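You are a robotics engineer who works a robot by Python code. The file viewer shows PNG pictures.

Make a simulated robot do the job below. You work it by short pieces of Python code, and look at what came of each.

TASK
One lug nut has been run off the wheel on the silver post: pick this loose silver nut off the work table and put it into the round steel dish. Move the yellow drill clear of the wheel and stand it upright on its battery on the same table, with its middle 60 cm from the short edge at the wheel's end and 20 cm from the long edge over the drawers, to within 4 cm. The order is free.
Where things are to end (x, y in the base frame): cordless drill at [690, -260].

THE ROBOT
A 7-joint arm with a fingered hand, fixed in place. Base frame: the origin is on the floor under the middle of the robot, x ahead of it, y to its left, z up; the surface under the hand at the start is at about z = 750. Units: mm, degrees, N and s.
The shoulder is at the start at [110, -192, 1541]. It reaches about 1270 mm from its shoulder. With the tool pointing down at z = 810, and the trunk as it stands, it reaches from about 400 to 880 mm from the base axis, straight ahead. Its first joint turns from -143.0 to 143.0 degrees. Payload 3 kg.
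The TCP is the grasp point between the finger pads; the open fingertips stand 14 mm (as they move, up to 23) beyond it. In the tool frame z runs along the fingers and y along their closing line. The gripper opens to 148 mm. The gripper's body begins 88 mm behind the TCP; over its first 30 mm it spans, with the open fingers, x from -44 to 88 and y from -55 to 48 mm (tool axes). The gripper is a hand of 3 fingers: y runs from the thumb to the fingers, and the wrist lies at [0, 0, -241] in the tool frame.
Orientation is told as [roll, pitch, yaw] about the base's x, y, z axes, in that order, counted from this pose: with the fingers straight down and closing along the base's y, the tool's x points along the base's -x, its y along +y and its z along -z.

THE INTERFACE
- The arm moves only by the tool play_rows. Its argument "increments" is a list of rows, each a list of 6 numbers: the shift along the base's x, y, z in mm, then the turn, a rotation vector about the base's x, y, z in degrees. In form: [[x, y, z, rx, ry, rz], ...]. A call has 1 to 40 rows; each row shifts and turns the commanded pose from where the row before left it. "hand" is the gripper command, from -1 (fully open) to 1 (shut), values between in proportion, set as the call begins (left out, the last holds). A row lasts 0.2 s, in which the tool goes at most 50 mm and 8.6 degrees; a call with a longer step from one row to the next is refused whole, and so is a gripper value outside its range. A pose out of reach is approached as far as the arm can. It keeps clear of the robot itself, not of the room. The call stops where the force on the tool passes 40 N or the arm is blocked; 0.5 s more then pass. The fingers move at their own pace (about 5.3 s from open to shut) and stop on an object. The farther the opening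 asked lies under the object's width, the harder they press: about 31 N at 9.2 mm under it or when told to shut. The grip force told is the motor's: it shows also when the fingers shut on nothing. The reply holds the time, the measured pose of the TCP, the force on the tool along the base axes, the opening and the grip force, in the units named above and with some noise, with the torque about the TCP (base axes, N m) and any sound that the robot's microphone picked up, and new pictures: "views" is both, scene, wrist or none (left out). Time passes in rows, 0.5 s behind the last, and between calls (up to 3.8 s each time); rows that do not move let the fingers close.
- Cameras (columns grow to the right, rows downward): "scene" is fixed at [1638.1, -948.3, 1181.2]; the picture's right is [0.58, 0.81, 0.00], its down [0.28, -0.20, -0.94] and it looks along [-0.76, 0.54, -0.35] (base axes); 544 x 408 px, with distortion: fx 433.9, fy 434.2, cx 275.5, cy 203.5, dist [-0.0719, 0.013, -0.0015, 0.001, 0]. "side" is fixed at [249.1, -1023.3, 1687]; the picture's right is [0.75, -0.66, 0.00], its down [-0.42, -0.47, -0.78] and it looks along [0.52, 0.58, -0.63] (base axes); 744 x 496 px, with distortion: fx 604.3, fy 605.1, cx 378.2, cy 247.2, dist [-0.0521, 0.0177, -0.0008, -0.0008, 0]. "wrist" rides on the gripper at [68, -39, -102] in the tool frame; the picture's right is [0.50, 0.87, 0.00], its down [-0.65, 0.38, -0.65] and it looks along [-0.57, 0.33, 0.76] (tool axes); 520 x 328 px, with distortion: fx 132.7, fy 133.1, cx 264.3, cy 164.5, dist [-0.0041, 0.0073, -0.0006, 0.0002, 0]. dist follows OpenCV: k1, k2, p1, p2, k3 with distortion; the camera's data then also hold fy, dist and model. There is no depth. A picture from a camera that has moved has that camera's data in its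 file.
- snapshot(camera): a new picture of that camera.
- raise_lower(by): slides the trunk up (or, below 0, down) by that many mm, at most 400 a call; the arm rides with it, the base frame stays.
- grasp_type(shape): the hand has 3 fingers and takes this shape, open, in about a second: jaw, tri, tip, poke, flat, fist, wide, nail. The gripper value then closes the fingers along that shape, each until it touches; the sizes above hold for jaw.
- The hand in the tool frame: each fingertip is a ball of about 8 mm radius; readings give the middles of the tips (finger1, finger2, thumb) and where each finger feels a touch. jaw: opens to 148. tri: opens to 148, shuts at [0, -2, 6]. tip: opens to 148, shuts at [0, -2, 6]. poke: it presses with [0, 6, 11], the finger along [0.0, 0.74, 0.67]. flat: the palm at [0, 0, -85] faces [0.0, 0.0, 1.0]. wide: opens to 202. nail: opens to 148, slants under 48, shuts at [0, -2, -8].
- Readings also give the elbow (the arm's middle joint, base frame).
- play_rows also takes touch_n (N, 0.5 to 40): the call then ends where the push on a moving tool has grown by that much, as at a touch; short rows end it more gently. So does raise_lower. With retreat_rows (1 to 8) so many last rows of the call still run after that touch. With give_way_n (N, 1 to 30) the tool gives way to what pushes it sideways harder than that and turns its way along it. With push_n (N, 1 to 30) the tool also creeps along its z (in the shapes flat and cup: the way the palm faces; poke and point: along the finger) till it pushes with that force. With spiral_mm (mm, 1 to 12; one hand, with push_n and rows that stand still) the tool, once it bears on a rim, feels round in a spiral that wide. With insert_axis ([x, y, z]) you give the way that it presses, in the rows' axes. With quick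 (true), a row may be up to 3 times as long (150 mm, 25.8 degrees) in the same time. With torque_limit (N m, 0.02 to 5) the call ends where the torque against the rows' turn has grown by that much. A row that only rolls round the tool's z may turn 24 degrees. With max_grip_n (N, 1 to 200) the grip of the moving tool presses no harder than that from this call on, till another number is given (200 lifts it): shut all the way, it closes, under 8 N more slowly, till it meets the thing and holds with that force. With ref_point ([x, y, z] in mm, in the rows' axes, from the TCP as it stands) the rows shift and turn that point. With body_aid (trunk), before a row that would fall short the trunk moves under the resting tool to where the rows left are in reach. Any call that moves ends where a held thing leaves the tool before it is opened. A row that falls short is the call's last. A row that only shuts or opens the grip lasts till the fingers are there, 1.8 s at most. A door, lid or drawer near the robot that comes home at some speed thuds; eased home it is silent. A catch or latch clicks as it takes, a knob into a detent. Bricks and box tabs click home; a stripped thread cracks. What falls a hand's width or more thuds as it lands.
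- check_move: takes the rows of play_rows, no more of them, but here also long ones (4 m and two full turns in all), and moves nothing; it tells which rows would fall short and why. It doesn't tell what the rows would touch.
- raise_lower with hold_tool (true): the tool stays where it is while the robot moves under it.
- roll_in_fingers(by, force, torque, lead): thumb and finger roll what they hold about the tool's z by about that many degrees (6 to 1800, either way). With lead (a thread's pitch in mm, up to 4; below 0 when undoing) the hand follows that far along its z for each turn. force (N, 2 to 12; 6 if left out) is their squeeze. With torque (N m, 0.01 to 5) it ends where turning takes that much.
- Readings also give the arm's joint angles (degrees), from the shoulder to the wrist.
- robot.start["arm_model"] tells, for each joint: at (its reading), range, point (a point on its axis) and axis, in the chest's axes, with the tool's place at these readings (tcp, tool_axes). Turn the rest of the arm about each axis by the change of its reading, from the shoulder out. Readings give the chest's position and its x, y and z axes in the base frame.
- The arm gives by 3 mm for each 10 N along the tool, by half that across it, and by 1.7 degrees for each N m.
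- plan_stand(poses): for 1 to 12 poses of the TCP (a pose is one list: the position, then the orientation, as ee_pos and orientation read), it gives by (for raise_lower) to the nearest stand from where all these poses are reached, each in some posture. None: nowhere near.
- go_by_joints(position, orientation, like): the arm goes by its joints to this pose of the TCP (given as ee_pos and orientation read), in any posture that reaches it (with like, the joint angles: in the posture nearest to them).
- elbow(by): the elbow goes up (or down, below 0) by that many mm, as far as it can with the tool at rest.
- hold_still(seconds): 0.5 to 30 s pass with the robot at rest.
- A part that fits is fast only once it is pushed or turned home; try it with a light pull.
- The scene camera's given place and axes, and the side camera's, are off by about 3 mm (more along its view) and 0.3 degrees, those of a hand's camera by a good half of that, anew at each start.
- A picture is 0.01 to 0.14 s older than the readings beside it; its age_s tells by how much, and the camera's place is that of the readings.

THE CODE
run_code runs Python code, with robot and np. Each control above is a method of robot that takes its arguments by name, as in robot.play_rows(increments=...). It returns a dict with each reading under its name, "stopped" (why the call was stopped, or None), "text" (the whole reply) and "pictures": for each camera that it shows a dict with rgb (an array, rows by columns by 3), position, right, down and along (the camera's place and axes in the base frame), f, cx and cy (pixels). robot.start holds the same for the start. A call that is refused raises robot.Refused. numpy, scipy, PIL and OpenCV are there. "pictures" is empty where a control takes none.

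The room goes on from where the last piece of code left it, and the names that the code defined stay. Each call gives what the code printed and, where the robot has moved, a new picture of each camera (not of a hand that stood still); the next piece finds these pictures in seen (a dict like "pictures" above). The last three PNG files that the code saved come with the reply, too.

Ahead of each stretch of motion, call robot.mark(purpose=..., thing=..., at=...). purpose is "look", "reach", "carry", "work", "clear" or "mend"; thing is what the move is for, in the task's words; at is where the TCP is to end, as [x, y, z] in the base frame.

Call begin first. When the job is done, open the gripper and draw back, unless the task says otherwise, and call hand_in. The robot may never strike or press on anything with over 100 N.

Request:
begin()

```text
The code runs in /workdir/runs/start0.
t: 0.0
ee_pos: [704.0, 272.2, 1064.6]
orientation: [0.1, 0.1, 0.1]
force: [0.2, 0.3, 0.1]
moment: [-0.02, 0.01, -0.04]
width: 147.7
grasp_force: 0.1
shape: jaw
fingertips: [[70.8, 40.8, 6.1], [-70.9, 41.0, 5.5], [-0.1, -81.7, 6.0]]
joint angles: [5.0, 24.1, -31.0, 9.4, -17.6, -39.3, -42.5]
elbow: [525.1, 83.7, 1316.8]
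trunk travel left (down, up): [-659.0, 231.0]
chest position: [2.6, -0.6, 1456.2]
chest axes: [[1.0, -0.0002, -0.0019], [0.0002, 1.0, 0.0002], [0.0019, -0.0002, 1.0]]
at 0 s; pictures: scene, wrist, side
```

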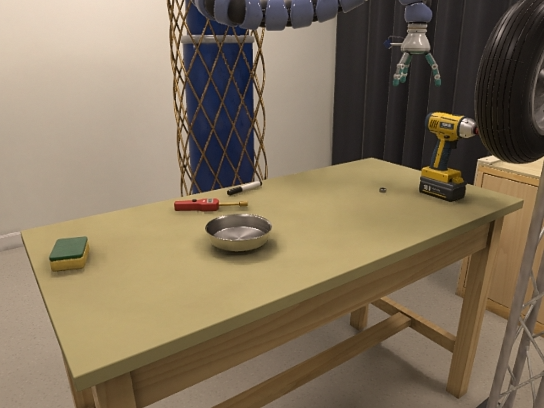

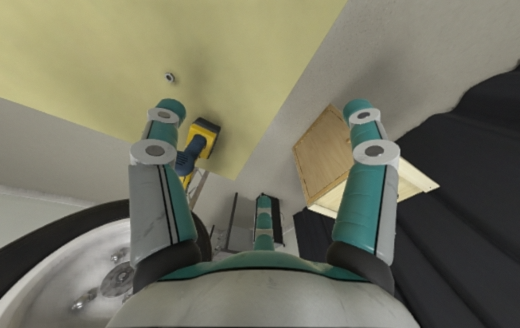

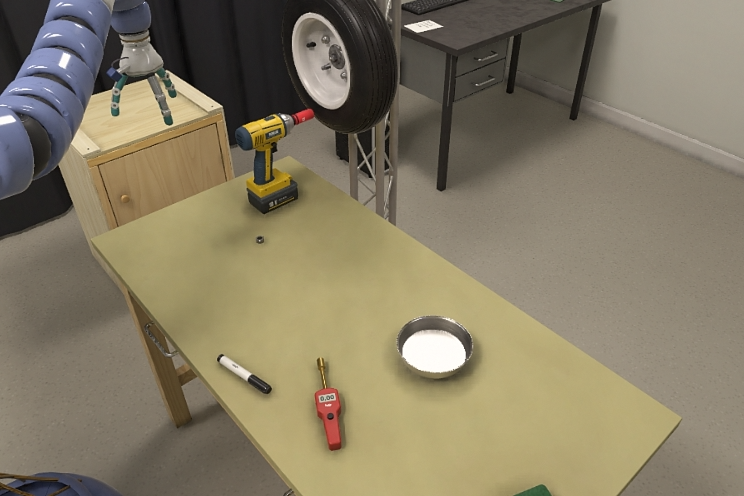

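```python
import numpy as np, cv2
from PIL import Image
S=robot.start
print(S.keys())
print(S['text'])
for k,v in S['pictures'].items():
    print(k,{a:(b if a!='rgb' else b.shape) for a,b in v.items()})
print(S['arm_model'])
def crop(p,box,s,name):
    im=Image.fromarray(p['rgb']).crop(box)
    im=im.resize((im.width*s,im.height*s),Image.BICUBIC); im.save(name)
P=S['pictures']
crop(P['side'],(200,80,350,260),6,'a.png')
crop(P['scene'],(360,90,510,220),7,'b.png')
crop(P['wrist'],(130,50,260,200),6,'c.png')
```

```text
dict_keys(['stopped', 'text', 't', 'ee_pos', 'orientation', 'force', 'moment', 'width', 'grasp_force', 'shape', 'fingertips', 'joint angles', 'elbow', 'trunk travel left (down, up)', 'chest position', 'chest axes', 'pictures', 'arm_model'])
t: 0.0
ee_pos: [704.0, 272.2, 1064.6]
orientation: [0.1, 0.1, 0.1]
force: [0.2, 0.3, 0.1]
moment: [-0.02, 0.01, -0.04]
width: 147.7
grasp_force: 0.1
shape: jaw
fingertips: [[70.8, 40.8, 6.1], [-70.9, 41.0, 5.5], [-0.1, -81.7, 6.0]]
joint angles: [5.0, 24.1, -31.0, 9.4, -17.6, -39.3, -42.5]
elbow: [525.1, 83.7, 1316.8]
trunk travel left (down, up): [-659.0, 231.0]
chest position: [2.6, -0.6, 1456.2]
chest axes: [[1.0, -0.0002, -0.0019], [0.0002, 1.0, 0.0002], [0.0019, -0.0002, 1.0]]
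scene {'position': array([1638.1, -948.3, 1181.2]), 'right': array([0.5812, 0.8137, 0.    ]), 'down': array([ 0.2849, -0.2035, -0.9367]), 'along': array([-0.7622,  0.5444, -0.3501]), 'f': 433.9, 'cx': 275.5, 'cy': 203.5, 'fy': 434.2, 'dist': array([-0.0719,  0.013 , -0.0015,  0.001 ,  0.    ]), 'model': 'radial', 'age_s': 0.046, 'rgb': (408, 544, 3)}
wrist {'position': array([ 635.1,  233.2, 1166.5]), 'right': array([-0.499 ,  0.8666,  0.0009]), 'down': array([0.6569, 0.3776, 0.6527]), 'along': array([ 0.5652,  0.3263, -0.7577]), 'f': 132.7, 'cx': 264.3, 'cy': 164.5, 'fy': 133.1, 'dist': array([-0.0041,  0.0073, -0.0006,  0.0002,  0.    ]), 'model': 'radial', 'age_s': 0.036, 'rgb': (328, 520, 3)}
side {'position': array([  249.1, -1023.3,  1687. ]), 'right': array([ 0.7472, -0.6646,  0.    ]), 'down': array([-0.4187, -0.4708, -0.7765]), 'along': array([ 0.516 ,  0.5802, -0.6301]), 'f': 604.3, 'cx': 378.2, 'cy': 247.2, 'fy': 605.1, 'dist': array([-0.0521,  0.0177, -0.0008, -0.0008,  0.    ]), 'model': 'radial', 'age_s': 0.022, 'rgb': (496, 744, 3)}
{'at': [4.96, 24.15, -31.03, 9.36, -17.6, -39.28, -42.47], 'range': [[-141.0, 141.0], [-24.0, 37.0], [-36.0, 36.0], [-17.0, 37.0], [-164.0, 164.0], [-39.0, 39.0], [-172.0, 172.0]], 'point': [[107.1, -191.7, 85.3], [199.1, -199.7, -125.0], [343.0, -171.0, -169.3], [524.1, 82.5, -139.6], [571.5, 134.4, -102.3], [698.7, 273.2, -147.8], [698.9, 273.2, -207.8]], 'axis': [[0.0019, -0.0002, -1.0], [-0.2592, -2.9888, 0.0002], [-0.5975, 0.0517, -1.908], [3.1965, -2.1588, -1.0594], [0.5958, 0.6524, 0.4683], [2.2126, -2.0259, 0.0072], [0.0028, -0.0005, -1.0]], 'slides': [False, False, False, False, False, False, False], 'tcp': [699.4, 273.1, -388.4], 'tool_axes': [[-1.0, 0.0002, -0.0028], [0.0002, 1.0, -0.0005], [0.0028, -0.0005, -1.0]]}
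at 0 s; pictures: a.png, b.png, c.png
```

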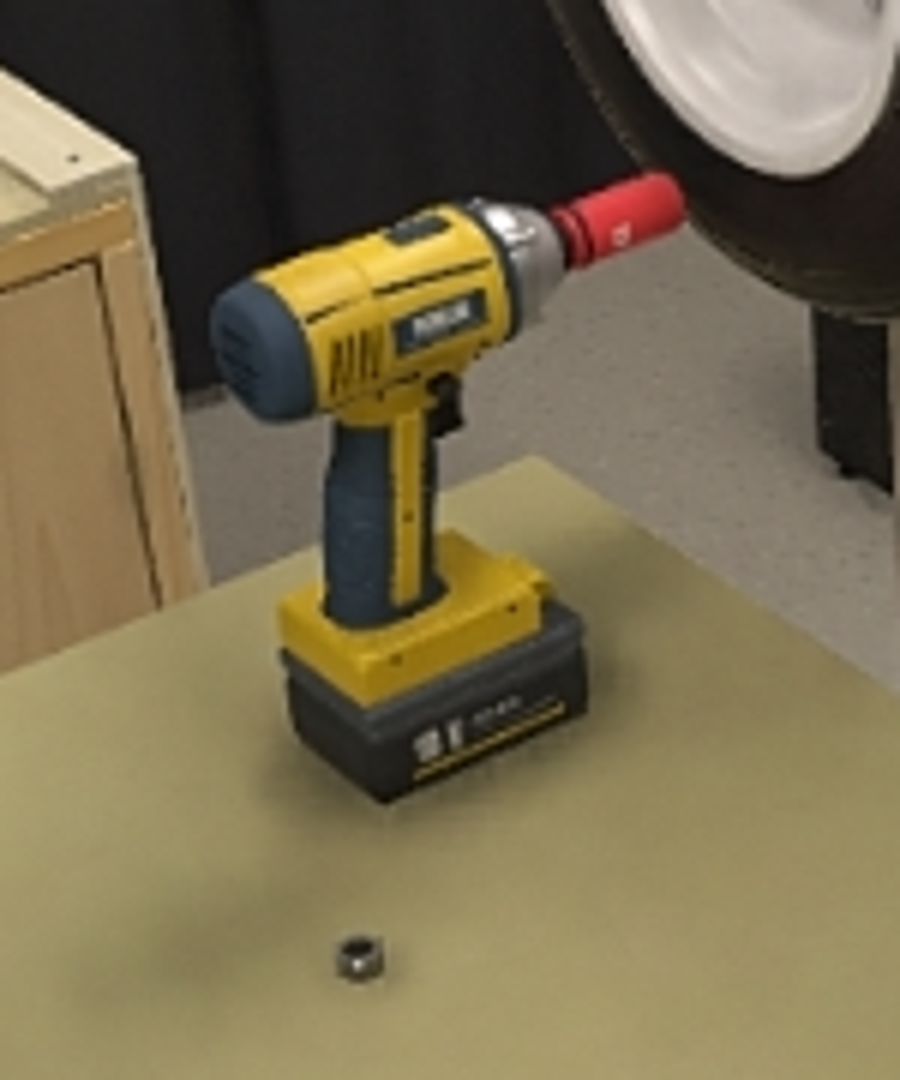

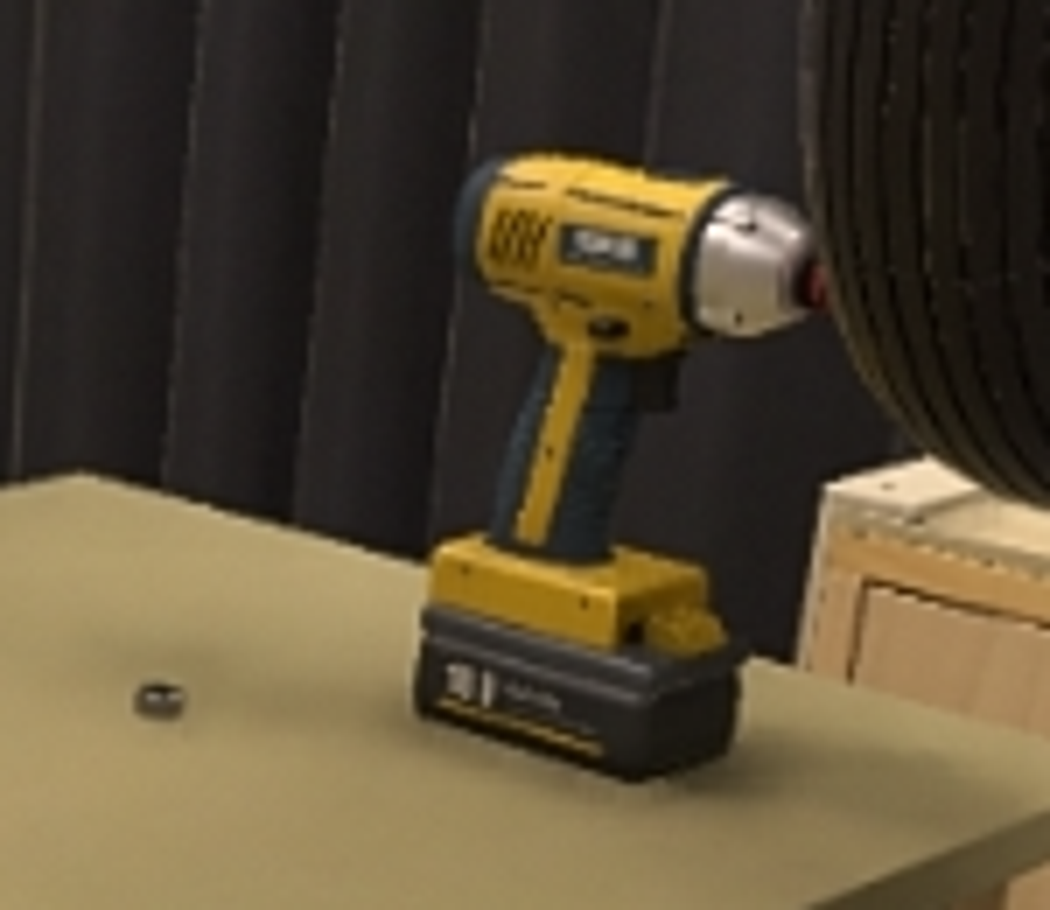

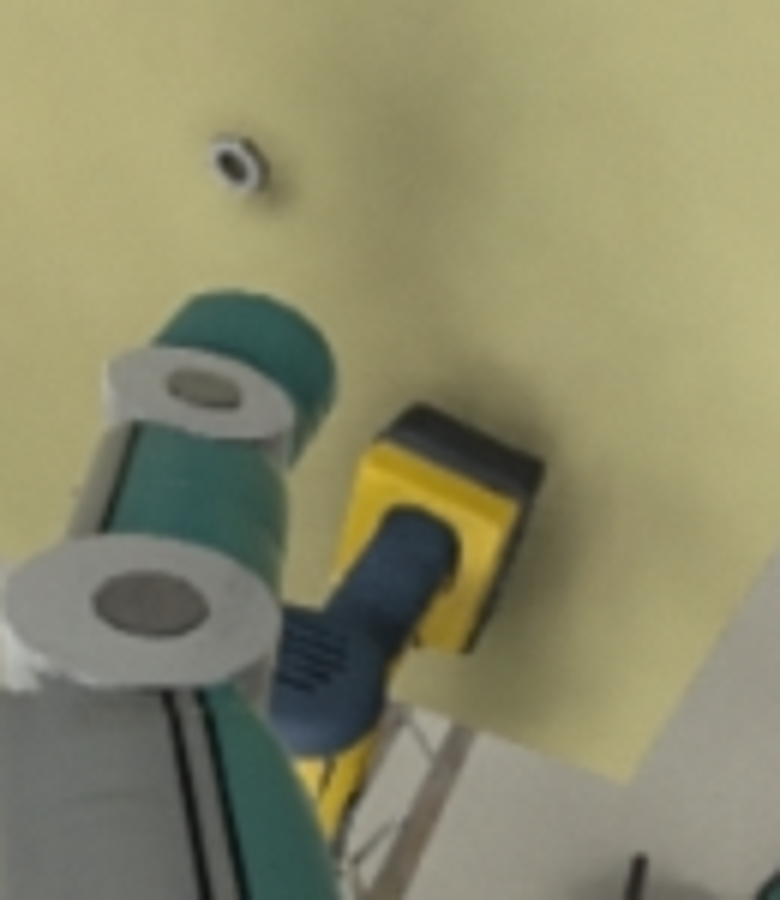

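```python
def K(p): return np.array([[p['f'],0,p['cx']],[0,p['fy'],p['cy']],[0,0,1.]])
def Rm(p): return np.array([p['right'],p['down'],p['along']])
def ray(p,uv):
    n=cv2.undistortPoints(np.array([[uv]],float),K(p),np.array(p['dist'],float))[0,0]
    d=Rm(p).T@np.array([n[0],n[1],1]); return np.array(p['position'],float),d/np.linalg.norm(d)
def onz(p,uv,z):
    o,d=ray(p,uv); return o+d*(z-o[2])/d[2]
def proj(p,X):
    X=np.atleast_2d(np.array(X,float)); c=(X-p['position'])@Rm(p).T
    return cv2.projectPoints(c,np.zeros(3),np.zeros(3),K(p),np.array(p['dist'],float))[0][:,0]
def tri(*obs):
    A=np.zeros((3,3));b=np.zeros(3);rs=[ray(p,uv) for p,uv in obs]
    for o,d in rs:
        M=np.eye(3)-np.outer(d,d);A+=M;b+=M@o
    X=np.linalg.solve(A,b)
    return X.round(1),[round(float(np.linalg.norm(np.cross(X-o,d))),1) for o,d in rs]
def uc(box,s,x,y): return (box[0]+(x+.5)/s-.5, box[1]+(y+.5)/s-.5)
sd=lambda x,y:(P['side'],uc((200,80),6,x,y))
sc=lambda x,y:(P['scene'],uc((360,90),7,x,y))
wr=lambda x,y:(P['wrist'],uc((130,50),6,x,y))
print('nut',tri(sd(360,957),sc(160,700),wr(238,165)))
print('nut',tri(sd(360,957),sc(160,700)))
print('table corner far',tri(sd(535,455),(P['scene'],(523,200.5)),wr(628,783)))
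print('table corner near',tri((P['side'],(91,239)),sc(78,473)))
print('table corner 3',tri((P['side'],(681,418)),(P['scene'],(73,376))))
print('c4',onz(P['scene'],(21,231),750))
print('batt rear right bottom',tri(sd(385,803),sc(418,715)))
print('batt front right bottom',tri(sd(585,715),sc(635,783)))
print('yellow rear right top',tri(sd(365,660),sc(432,552),wr(372,445)))
print('yellow front right top',tri(sd(540,590),sc(615,592)))
print('label',tri(sd(440,320),sc(607,248)))
print('screw',tri(sd(408,516),sc(549,452)))
print('rear cap',tri(sd(235,350),wr(310,660)))
crop(P['side'],(380,300,490,400),8,'a.png')
crop(P['scene'],(190,200,290,265),8,'b.png')
crop(P['side'],(260,0,420,150),6,'c.png')
```

```text
nut (array([807. ,  47.7, 758.9]), [3.0, 1.4, 2.6])
nut (array([808.6,  47.4, 759.5]), [1.8, 1.8])
table corner far (array([1101.1,  341.2,  749.4]), [5.5, 3.0, 2.7])
table corner near (array([493.5, 337.2, 753. ]), [2.7, 2.7])
table corner 3 (array([1098.9, -907.6,  753.4]), [0.1, 0.1])
c4 [ 492.10749181 -905.65345802  750.        ]
batt rear right bottom (array([878.8, 136.7, 754.9]), [2.5, 2.5])
batt front right bottom (array([986.2, 137.1, 754. ]), [1.0, 1.0])
yellow rear right top (array([872.9, 138.1, 825.8]), [9.1, 0.7, 9.1])
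yellow front right top (array([966.9, 132.9, 831.5]), [0.5, 0.5])
label (array([938.1, 141.3, 968.1]), [2.3, 2.3])
screw (array([917.1, 151.2, 878.6]), [2.4, 2.4])
rear cap (array([858.3, 174.2, 968.2]), [4.6, 4.6])
at 0 s; pictures: a.png, b.png, c.png
```

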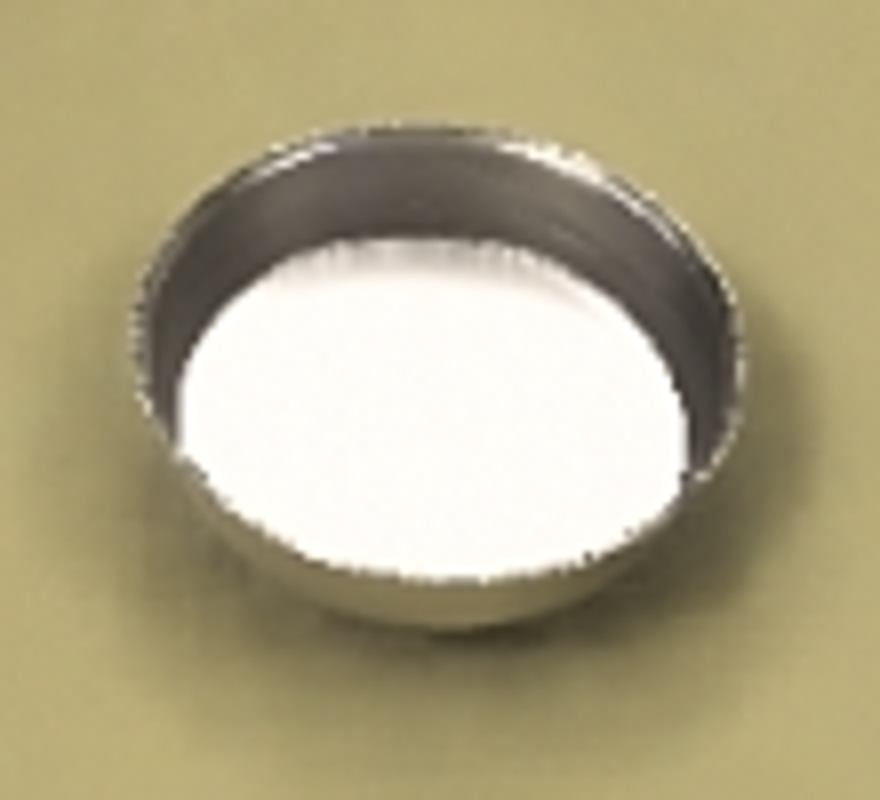

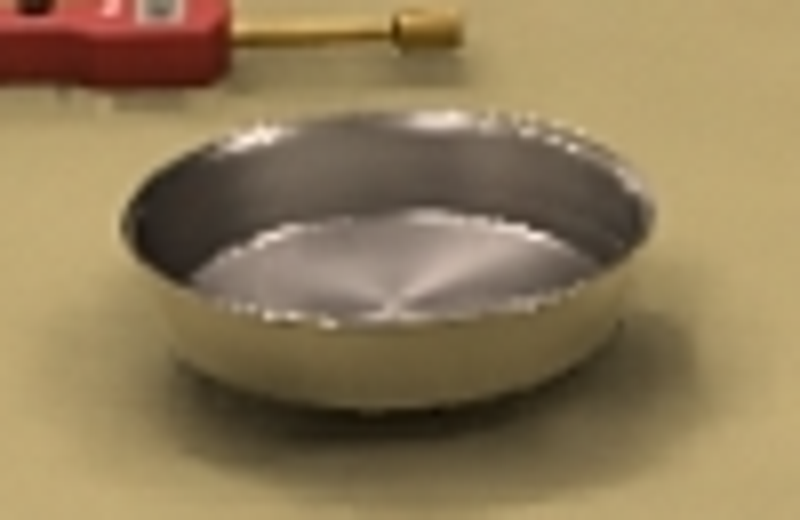

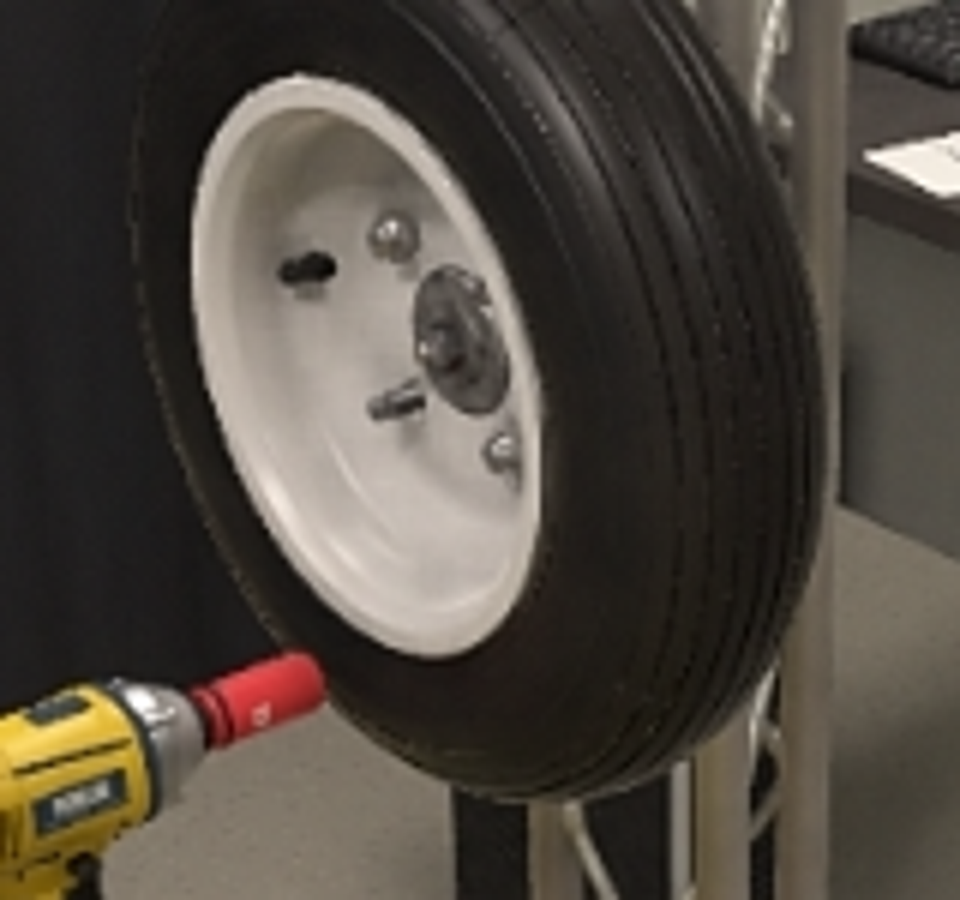

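```python
def avg(cam,n=6):
    ps=[]
    for i in range(n):
        r=robot.snapshot(camera=cam); ps.append(r['pictures'][cam])
    p=dict(ps[-1]); p['rgb']=np.mean([q['rgb'].astype(float) for q in ps],0).round().astype(np.uint8)
    for k in ['position','right','down','along']: p[k]=np.mean([q[k] for q in ps],0)
    return p
A={c:avg(c) for c in ['side','scene','wrist']}
print(robot.snapshot(camera='side')['text'])
crop(A['side'],(90,0,200,135),7,'a.png')
crop(A['scene'],(370,0,460,100),9,'b.png')
crop(A['wrist'],(0,0,520,328),2,'c.png')
from scipy.optimize import least_squares
# dish rim
o1=[uc((380,300),8,*q) for q in [(133,340),(420,122),(747,365),(450,580),(200,205),(650,200),(230,505),(660,525)]]
o2=[uc((190,200),8,*q) for q in [(121,222),(657,212),(390,109),(370,322),(220,137),(570,137),(200,298),(580,287)]]
def res(v):
    r=[np.linalg.norm(onz(A['side'],u,v[2])[:2]-v[:2])-v[3] for u in o1]
    r+=[np.linalg.norm(onz(A['scene'],u,v[2])[:2]-v[:2])-v[3] for u in o2]
    return r
s=least_squares(res,[830,-500,790,75]);print('dish',s.x,np.round(s.fun,1))
for n,u in dict(marker1=(220,358),marker2=(269,391),gaugetip=(321,360),gaugeend=(335,447)).items(): print(n,onz(A['side'],u,760))
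def ony(p,uv,y):
    o,d=ray(p,uv); return o+d*(y-o[1])/d[1]
def onx(p,uv,x):
    o,d=ray(p,uv); return o+d*(x-o[0])/d[0]
print('socket tip',ony(*sd(675,195),172))
print('hub',tri((A['side'],uc((260,0),6,430,345)),(A['wrist'],(118,280))))
for q in [(385,803),(585,715),(293,735)]: print(onz(*sd(*q),752))
for q in [(418,715),(635,783),(735,755)]: print(onz(*sc(*q),752))
```

```text
taken
dish [ 865.04855667 -498.14093456  795.46756945   74.61350366] [ 1.3  1.4 -0.1 -1.  -0.1 -0.5 -0.4 -0.2  0.2 -0.1  0.6 -0.5  1.1 -2.9
  0.4  0.9]
marker1 [ 539.72313477 -221.89788986  760.        ]
marker2 [ 567.82595946 -354.52572595  760.        ]
gaugetip [ 687.80111872 -359.35205214  760.        ]
gaugeend [ 586.3958594  -531.21020103  760.        ]
socket tip [1080.87955976  172.          967.90084018]
hub (array([1133.5,  146.9, 1108. ]), [1.7, 1.7])
[882.86690282 144.15881781 752.        ]
[988.64419388 141.0824229  752.        ]
[880.71762723 216.12449839 752.        ]
[876.57678529 137.65036865 752.        ]
[984.1084928  139.57083876 752.        ]
[989.06614301 205.37928415 752.        ]
at 0 s; pictures: a.png, b.png, c.png
```

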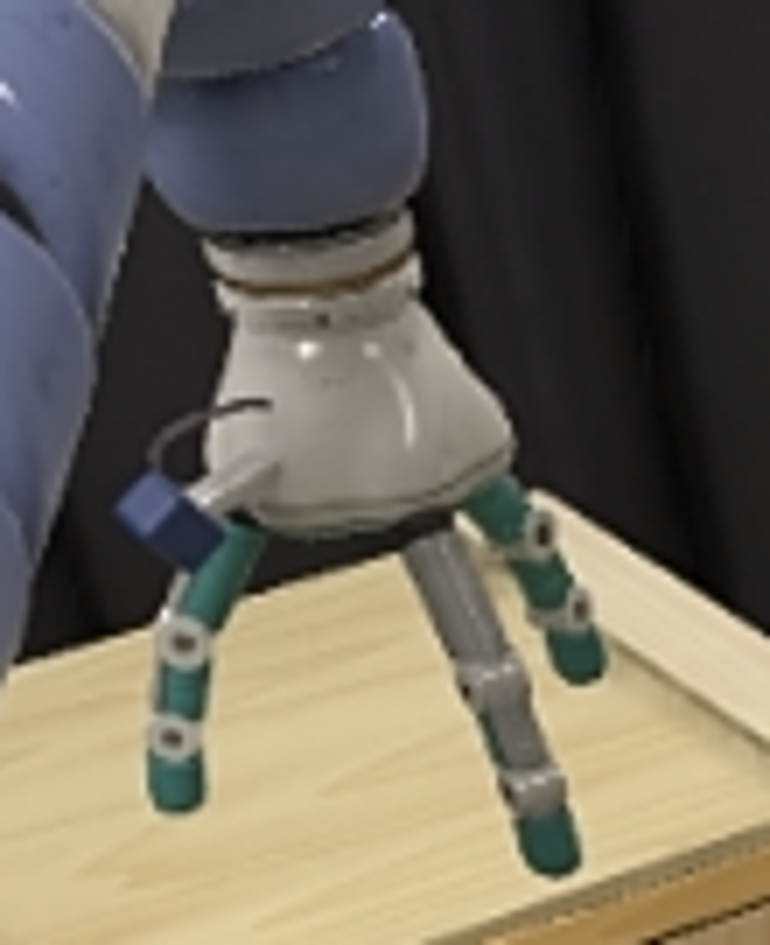

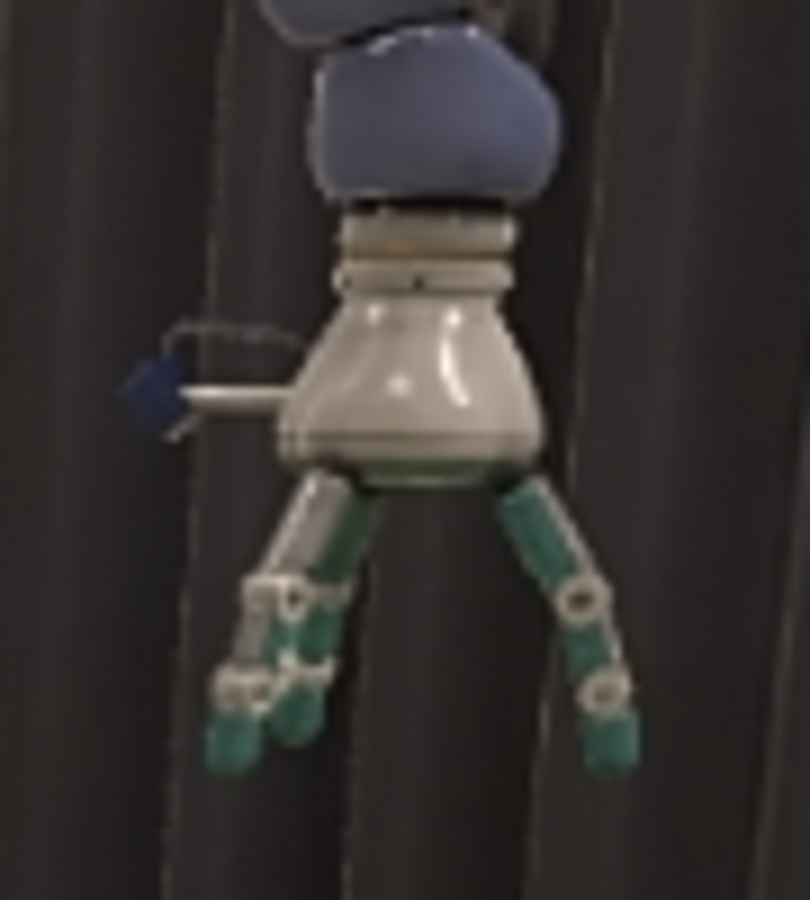

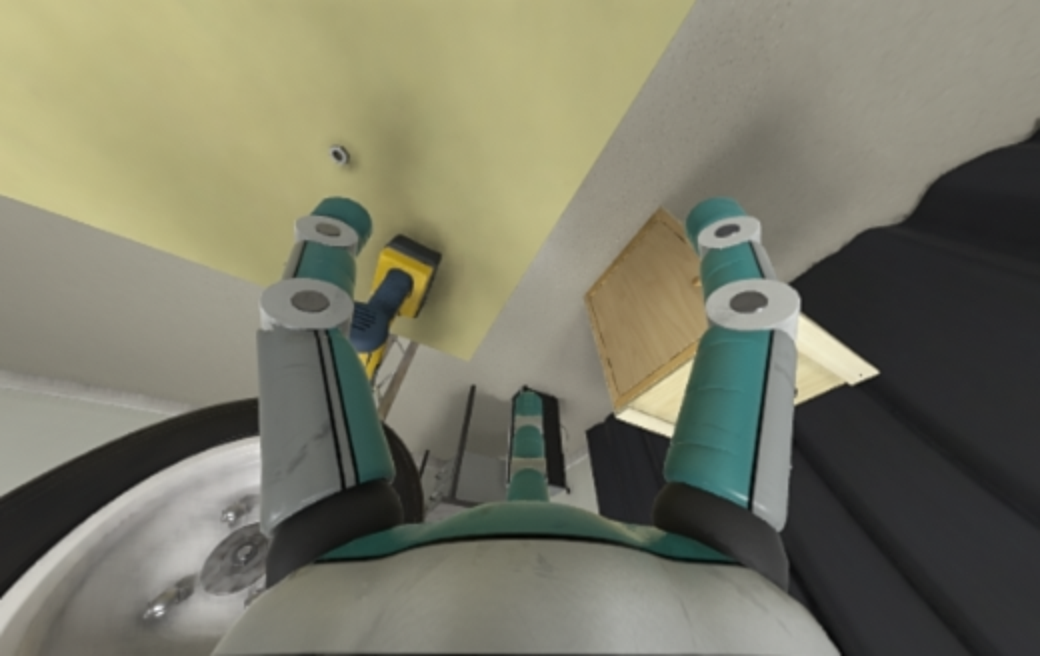

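```python
rim=[uc((260,0),6,*q) for q in [(297,72),(192,230),(230,440),(330,600),(440,658),(520,590),(543,450),(500,260),(400,118),(225,110)]]
rimw=[uc((0,0),2,*q) for q in [(0,598),(60,535),(130,485),(200,452),(255,437)]]
def res(v):
    r=[np.linalg.norm(onx(A['side'],u,v[0])[1:]-v[1:3])-v[3] for u in rim]
    r+=[np.linalg.norm(onx(A['wrist'],u,v[0])[1:]-v[1:3])-v[3] for u in rimw]
    return r
s=least_squares(res,[1100,147,1108,120]);print('rim',s.x,np.round(s.fun,1))
# head cylinder from silhouettes
sil=[sd(260,272),sd(350,238),sd(450,203),sd(320,412),sd(505,345),sc(520,154),sc(720,180),sc(500,298),sc(690,335),wr(385,680),wr(372,740)]
def res(v):
    c=np.array([930,v[0],v[1]]);a=np.array([np.cos(v[3]),np.sin(v[3]),0])
    r=[]
    for p,u in sil:
        o,d=ray(p,u);n=np.cross(a,d);n/=np.linalg.norm(n);r.append(abs((o-c)@n)-v[2])
    return r+[v[3]*60]
s=least_squares(res,[172,968,31,0]);print('head',s.x,np.round(s.fun,1))
for n,q in dict(rear=(225,345),yel0=(285,340),yel1=(475,270),sil1=(560,238),tip=(680,197)).items(): print(n,ony(*sd(*q),172).round())
for n,q in dict(selector=(607,328),).items(): print(n,ony(*sc(*q),150).round())
for n,q in dict(trig_top=(670,360),trig_bot=(660,410),hr_top=(550,350),hr_bot=(488,535),hf_top=(640,415),hf_bot=(610,550)).items(): print(n,ony(*sc(*q),172).round())
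print('top switch',ony(*sd(415,228),172).round())
for pose in [[930,185,965,0,0,0],[930,185,1050,0,0,0],[690,-250,965,0,0,0],[807,47,760,0,0,0],[865,-498,770,0,0,0]]:
    print(pose,robot.plan_stand(poses=[pose])['text'])
    d=np.array(pose[:3])-S['ee_pos']
    print('   ',robot.check_move(increments=[list(d)+[0,0,0]])['text'])
crop(A['side'],(225,100,325,220),9,'a.png')
crop(A['scene'],(405,100,495,210),9,'b.png')
crop(A['wrist'],(155,63,185,93),25,'c.png')
```

```text
rim [1096.3917428   145.44287967 1107.08612229  119.05572997] [ 0.6  0.3 -2.5 -2.9 -0.3 -2.8 -1.8  1.   0.1  2.2 -5.3  0.4  3.2  3.4
  4.3]
head [1.70091322e+02 9.65373730e+02 3.04627560e+01 3.05079986e-02] [ 3.2  2.9  1.5 -3.7  0.1 -3.3 -2.   2.3  2.9 -2.2 -1.6  1.8]
rear [856. 172. 977.]
yel0 [883. 172. 969.]
yel1 [976. 172. 968.]
sil1 [1020.  172.  968.]
tip [1083.  172.  966.]
selector [936. 150. 932.]
trig_top [953. 172. 919.]
trig_bot [951. 172. 898.]
hr_top [896. 172. 913.]
hr_bot [877. 172. 828.]
hf_top [943. 172. 895.]
hf_bot [937. 172. 835.]
top switch [950. 172. 997.]
[930, 185, 965, 0, 0, 0] by: None
    would fall short: row 1 (row 1: the arm can't take that pose from this posture; short by 94.0 mm and 0.0 degrees; no clear posture reaches the last pose from here; it does with the tool turned by [11.0, -11.0, 0.0] degrees about the base axes; with body_aid the robot looks for a place from which the rows are in reach)
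fingertips at the last pose, as now bent (base frame): [[857.0, 227.0, 960.0], [999.0, 227.0, 960.0], [928.0, 104.0, 960.0]]
[930, 185, 1050, 0, 0, 0] by: None
    would fall short: row 1 (row 1: the arm can't take that pose from this posture; short by 78.0 mm and 0.0 degrees; no clear posture reaches the last pose from here; it does with the tool turned by [11.0, -11.0, 0.0] degrees about the base axes; with body_aid the robot looks for a place from which the rows are in reach)
fingertips at the last pose, as now bent (base frame): [[857.0, 227.0, 1045.0], [999.0, 227.0, 1045.0], [928.0, 104.0, 1045.0]]
[690, -250, 965, 0, 0, 0] by: 100.0
    would fall short: row 1 (row 1: joint 3, 6 at its end (1 is at the shoulder); short by 489.0 mm and 0.0 degrees; the last pose is in reach with the trunk moved by 50.0 mm; with body_aid the robot looks for a place from which the rows are in reach)
fingertips at the last pose, as now bent (base frame): [[617.0, -208.0, 960.0], [759.0, -208.0, 960.0], [688.0, -331.0, 960.0]]
[807, 47, 760, 0, 0, 0] by: -200.0
    every row is in reach
fingertips at the last pose, as now bent (base frame): [[734.0, 89.0, 755.0], [876.0, 89.0, 755.0], [805.0, -34.0, 755.0]]
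[865, -498, 770, 0, 0, 0] by: -400.0
    would fall short: row 1 (row 1: joint 3, 6 at its end (1 is at the shoulder); short by 765.0 mm and 0.0 degrees; the last pose is in reach with the trunk moved by -100.0 mm; with body_aid the robot looks for a place from which the rows are in reach)
fingertips at the last pose, as now bent (base frame): [[792.0, -456.0, 765.0], [934.0, -456.0, 765.0], [863.0, -579.0, 765.0]]
at 0 s; pictures: scene, wrist, side, a.png, b.png, c.png
```

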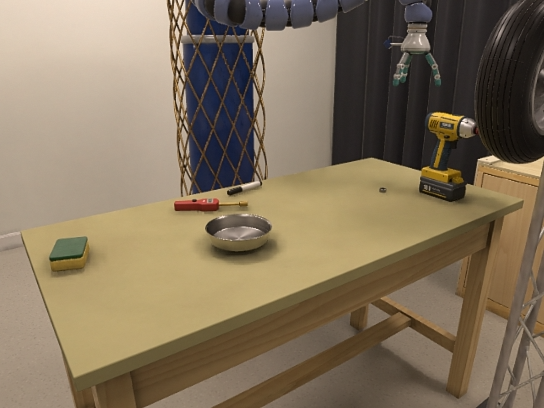

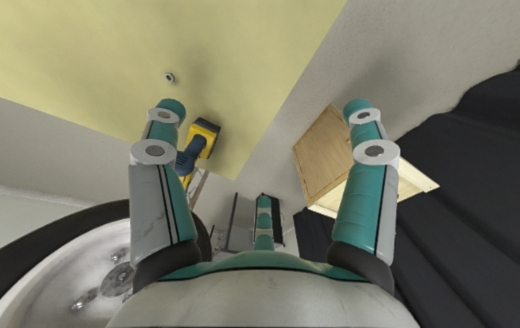

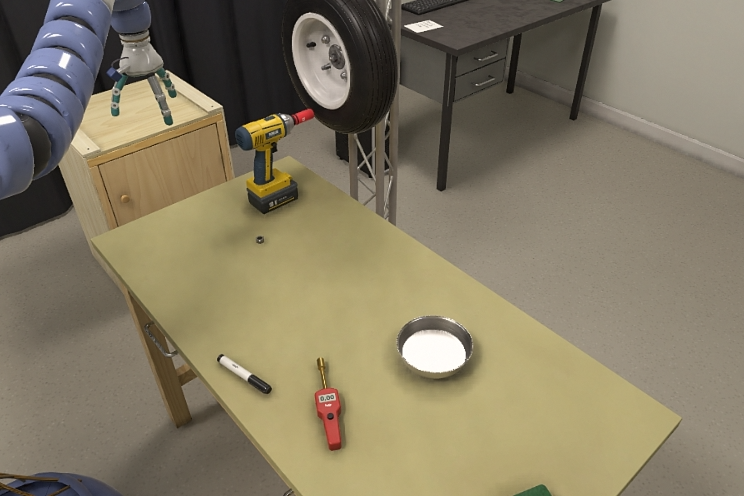

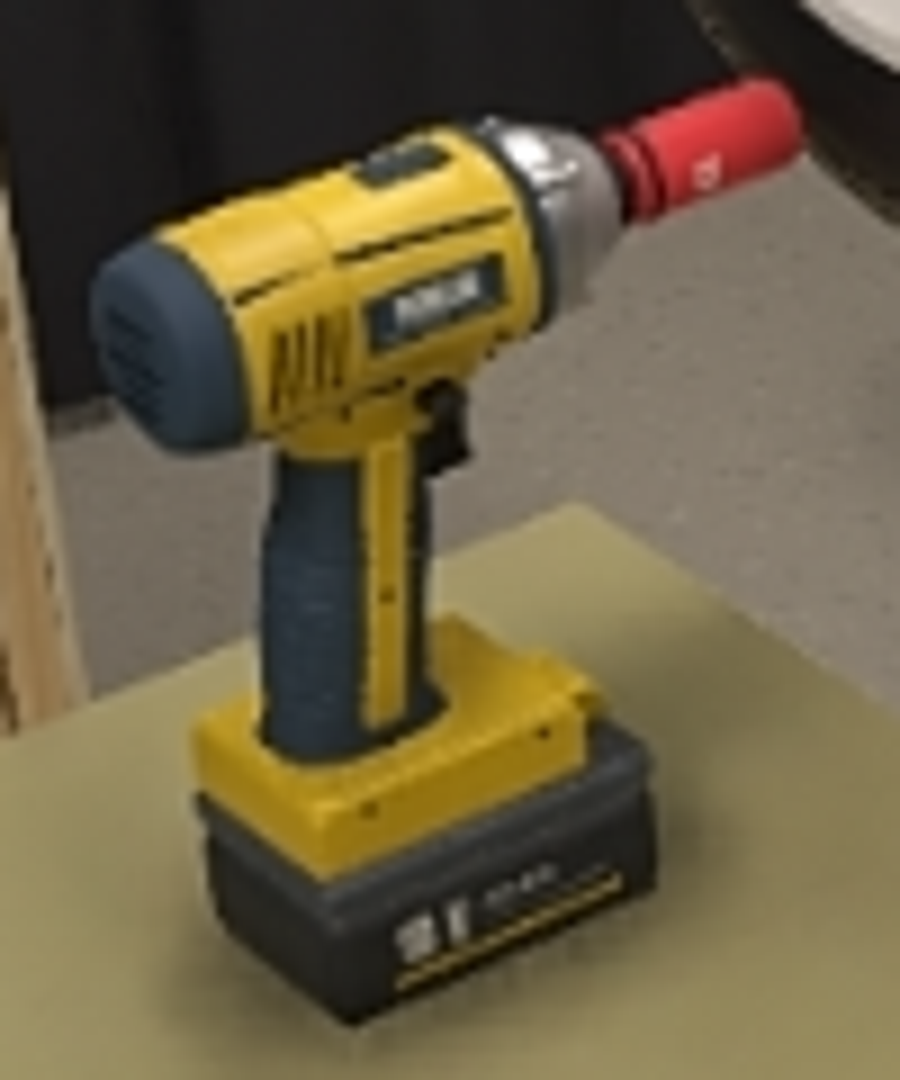

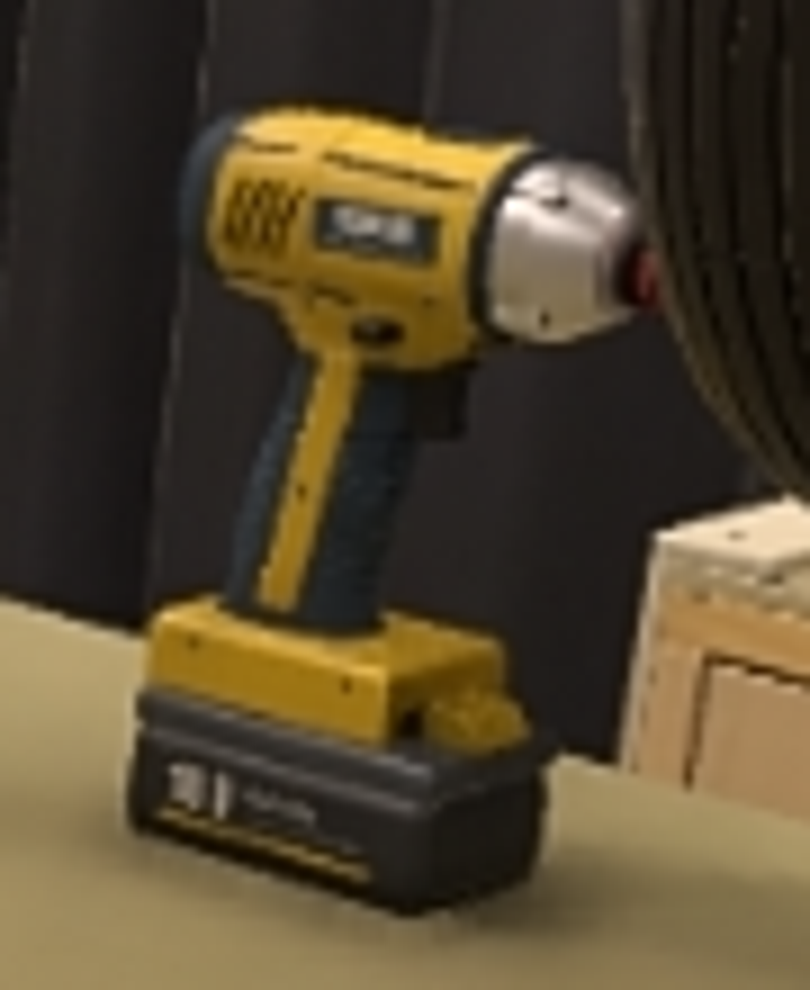

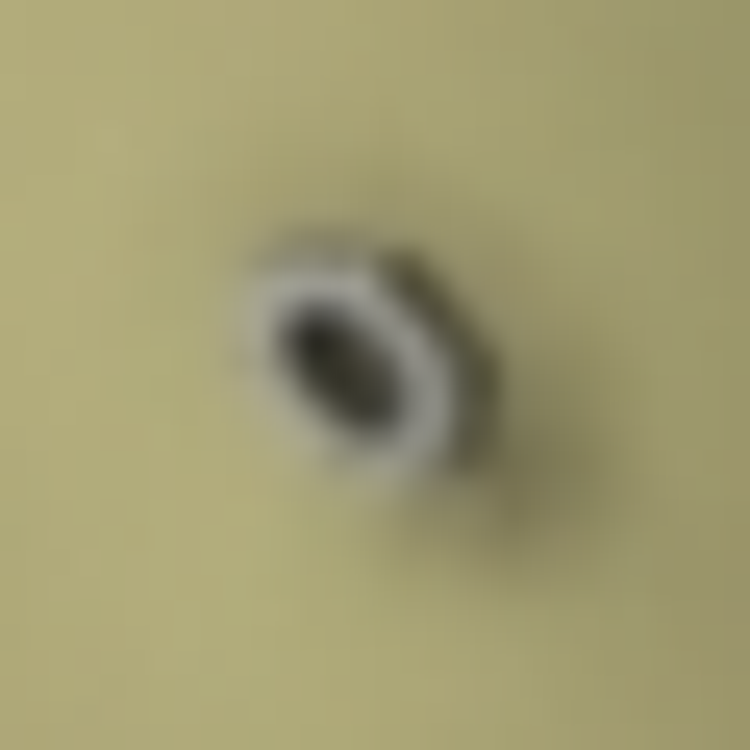

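```python
from scipy.spatial.transform import Rotation as Rot, Slerp
R0=np.diag([-1.,1,-1])
def RO(o): return Rot.from_euler('xyz',o,degrees=True)
def toolR(o): return RO(o).as_matrix()@R0
def longrows(cur,ws):
    rows=[];p=np.array(cur[:3],float);r=RO(cur[3:])
    for w in ws:
        q=np.array(w[:3],float);s=RO(w[3:])
        rows.append([float(x) for x in list(q-p)+list((s*r.inv()).as_rotvec(degrees=True))]);p,r=q,s
    return rows
cur=list(S['ee_pos'])+list(S['orientation'])
tests={'nut':[807,47,765,0,0,0],'nut_up':[807,47,860,0,0,0],'dish':[865,-498,770,0,0,0],'dish_up':[865,-498,860,0,0,0],
'grip':[915,180,880,0,-78,0],'pre':[820,180,900,0,-78,0],'lift':[880,170,930,0,-78,0]}
for yaw in [-90,-60,-45,-30,-15,0,15,30,45,60]:
    c,s_=np.cos(np.radians(yaw)),np.sin(np.radians(yaw))
    tests['dest%d'%yaw]=[690-25*c,-260-25*s_,880,0,-78,yaw]
    tests['back%d'%yaw]=[690-120*c,-260-120*s_,900,0,-78,yaw]
for k,v in tests.items():
    v=[float(x) for x in v]
    print(k,robot.plan_stand(poses=[v])['text'],'|',robot.check_move(increments=longrows(cur,[tests['nut'],v]))['text'].split('\n')[0])
```

```text
nut by: -200.0 | every row is in reach
nut_up by: -100.0 | every row is in reach
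dish by: -400.0 | would fall short: row 2 (row 2: the arm can't take that pose from this posture; short by 83.0 mm and 0.0 degrees; the last pose is in reach with the trunk moved by -100.0 mm; with body_aid the robot looks for a place from which the rows are in reach)
dish_up by: -300.0 | every row is in reach
grip by: -200.0 | every row is in reach
pre by: -100.0 | would fall short: row 2 (row 2: joint 3, 4 at its end (1 is at the shoulder); short by 95.0 mm and 39.0 degrees; another posture of the arm reaches the last pose; with body_aid the robot looks for a place from which the rows are in reach)
lift by: -100.0 | every row is in reach
dest-90 by: -100.0 | every row is in reach
back-90 by: -100.0 | every row is in reach
dest-60 by: 0.0 | would fall short: row 2 (row 2: joint 3, 4 at its end (1 is at the shoulder); short by 229.0 mm and 66.0 degrees; another posture of the arm reaches the last pose; with body_aid the robot looks for a place from which the rows are in reach)
back-60 by: 0.0 | would fall short: row 2 (row 2: joint 3, 4 at its end (1 is at the shoulder); short by 214.0 mm and 68.0 degrees; another posture of the arm reaches the last pose; with body_aid the robot looks for a place from which the rows are in reach)
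dest-45 by: 0.0 | would fall short: row 2 (row 2: joint 3, 4 at its end (1 is at the shoulder); short by 248.0 mm and 64.0 degrees; another posture of the arm reaches the last pose; with body_aid the robot looks for a place from which the rows are in reach)
back-45 by: 0.0 | would fall short: row 2 (row 2: joint 3, 4 at its end (1 is at the shoulder); short by 250.0 mm and 67.0 degrees; another posture of the arm reaches the last pose; with body_aid the robot looks for a place from which the rows are in reach)
dest-30 by: 0.0 | would fall short: row 2 (row 2: joint 3, 4 at its end (1 is at the shoulder); short by 261.0 mm and 63.0 degrees; another posture of the arm reaches the last pose; with body_aid the robot looks for a place from which the rows are in reach)
back-30 by: 0.0 | would fall short: row 2 (row 2: joint 3, 4 at its end (1 is at the shoulder); short by 281.0 mm and 65.0 degrees; another posture of the arm reaches the last pose; with body_aid the robot looks for a place from which the rows are in reach)
dest-15 by: 0.0 | would fall short: row 2 (row 2: joint 3, 4 at its end (1 is at the shoulder); short by 271.0 mm and 61.0 degrees; another posture of the arm reaches the last pose; with body_aid the robot looks for a place from which the rows are in reach)
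back-15 by: 0.0 | would fall short: row 2 (row 2: joint 3, 4 at its end (1 is at the shoulder); short by 309.0 mm and 63.0 degrees; another posture of the arm reaches the last pose; with body_aid the robot looks for a place from which the rows are in reach)
dest0 by: 0.0 | would fall short: row 2 (row 2: joint 3, 4 at its end (1 is at the shoulder); short by 279.0 mm and 62.0 degrees; another posture of the arm reaches the last pose; with body_aid the robot looks for a place from which the rows are in reach)
back0 by: 200.0 | would fall short: row 2 (row 2: joint 3, 4 at its end (1 is at the shoulder); short by 335.0 mm and 63.0 degrees; the last pose is in reach with the trunk moved by 50.0 mm; with body_aid the robot looks for a place from which the rows are in reach)
dest15 by: 0.0 | would fall short: row 2 (row 2: joint 3, 4 at its end (1 is at the shoulder); short by 285.0 mm and 62.0 degrees; another posture of the arm reaches the last pose; with body_aid the robot looks for a place from which the rows are in reach)
back15 by: 0.0 | would fall short: row 2 (row 2: joint 3, 4 at its end (1 is at the shoulder); short by 354.0 mm and 65.0 degrees; another posture of the arm reaches the last pose; with body_aid the robot looks for a place from which the rows are in reach)
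dest30 by: 0.0 | would fall short: row 2 (row 2: joint 3, 4 at its end (1 is at the shoulder); short by 289.0 mm and 65.0 degrees; another posture of the arm reaches the last pose; with body_aid the robot looks for a place from which the rows are in reach)
back30 by: 0.0 | would fall short: row 2 (row 2: joint 3, 4 at its end (1 is at the shoulder); short by 368.0 mm and 68.0 degrees; another posture of the arm reaches the last pose; with body_aid the robot looks for a place from which the rows are in reach)
dest45 by: 0.0 | would fall short: row 2 (row 2: joint 3, 4 at its end (1 is at the shoulder); short by 290.0 mm and 69.0 degrees; another posture of the arm reaches the last pose; with body_aid the robot looks for a place from which the rows are in reach)
back45 by: 0.0 | would fall short: row 2 (row 2: joint 3, 4 at its end (1 is at the shoulder); short by 375.0 mm and 72.0 degrees; another posture of the arm reaches the last pose; with body_aid the robot looks for a place from which the rows are in reach)
dest60 by: 0.0 | would fall short: row 2 (row 2: joint 3, 4 at its end (1 is at the shoulder); short by 288.0 mm and 74.0 degrees; another posture of the arm reaches the last pose; with body_aid the robot looks for a place from which the rows are in reach)
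back60 by: 0.0 | would fall short: row 2 (row 2: joint 3, 4 at its end (1 is at the shoulder); short by 375.0 mm and 77.0 degrees; another posture of the arm reaches the last pose; with body_aid the robot looks for a place from which the rows are in reach)
at 0 s; pictures: scene, wrist, side
```

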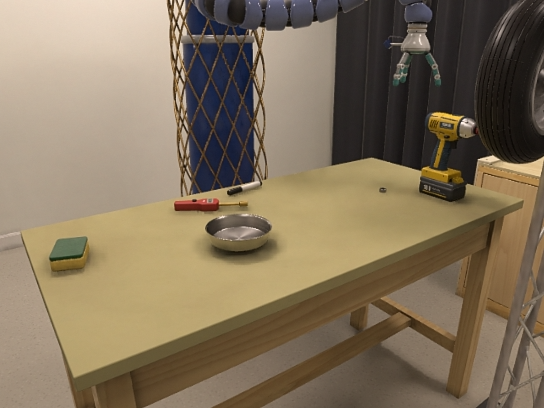

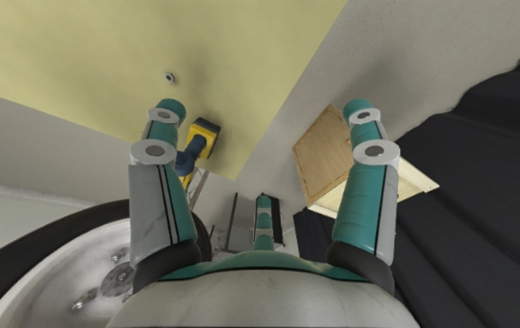

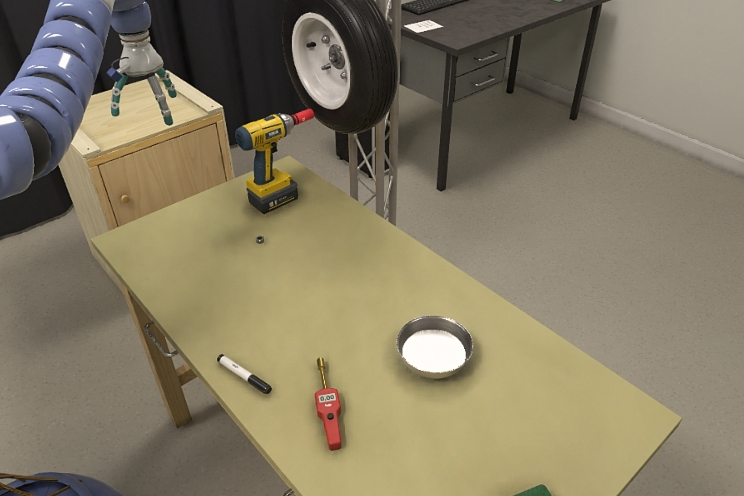

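```python
def rect(p,c,z,half,s=12):
    n=int(2*half*s); g=(np.arange(n)+.5)/s-half
    X=np.stack([c[0]-g[:,None]+0*g[None,:],c[1]-g[None,:]+0*g[:,None],np.full((n,n),float(z))],-1).reshape(-1,3)
    uv=proj(p,X).reshape(n,n,2).astype(np.float32)
    return cv2.remap(p['rgb'],uv[...,0],uv[...,1],cv2.INTER_CUBIC)   # up=+x, left=+y
hole=onz(A['wrist'],uc((155,63),25,342,372),761);print(hole)
ims=[rect(A[c],hole,761,22,10) for c in ['wrist','side','scene']]
Image.fromarray(np.hstack(ims)).save('a.png')
def rot(ax,a):
    a=np.radians(a);c,s=np.cos(a),np.sin(a)
    if ax=='x': return np.array([[1,0,0],[0,c,-s],[0,s,c]])
    if ax=='y': return np.array([[c,0,s],[0,1,0],[-s,0,c]])
    return np.array([[c,-s,0],[s,c,0],[0,0,1]])
def fk(q,cz=1456.2):
    p=np.array([109.7,-192.3,cz+85.3]);R=rot('z',-q[0]);pts=[p]
    def go(L):
        nonlocal p; p=p-R[:,2]*L; pts.append(p)
    go(84.5)
    for i in range(3): R=R@rot('y',-q[1]);go(79.6)
    for i in range(2): R=R@rot('x',-q[2]);go(79.6)
    for i in range(4): R=R@rot('y',-q[3]);go(79.6)
    R=R@rot('z',-q[4]);go(67.8)
    for i in range(3): R=R@rot('y',-q[5]);go(79.6 if i<2 else 60)
    R=R@rot('z',-q[6]);go(180.6)
    return p,R@R0,np.array(pts)
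q0=np.array(S['arm_model']['at']);p,R,pts=fk(q0);print(p,R.round(3));print((pts-S['chest position']).round(1))
```

```text
[805.47820337  46.30866969 761.        ]
[ 701.51600327  272.8490143  1067.31857357] [[-0.    -1.     0.001]
 [-1.     0.    -0.   ]
 [ 0.    -0.001 -1.   ]]
[[ 107.1 -191.7   85.3]
 [ 107.1 -191.7    0.8]
 [ 139.5 -194.5  -71.8]
 [ 198.8 -199.7 -124.8]
 [ 274.4 -206.2 -148.8]
 [ 342.7 -171.  -169.4]
 [ 384.2 -104.  -180.6]
 [ 429.1  -38.2 -179.4]
 [ 476.    24.6 -165.6]
 [ 523.9   82.7 -139.8]
 [ 571.4  134.6 -102.6]
 [ 611.9  178.8  -70.9]
 [ 664.6  236.4  -86.7]
 [ 698.7  273.5 -148.3]
 [ 698.7  273.5 -208.3]
 [ 698.9  273.4 -388.9]]
at 0 s; pictures: a.png
```

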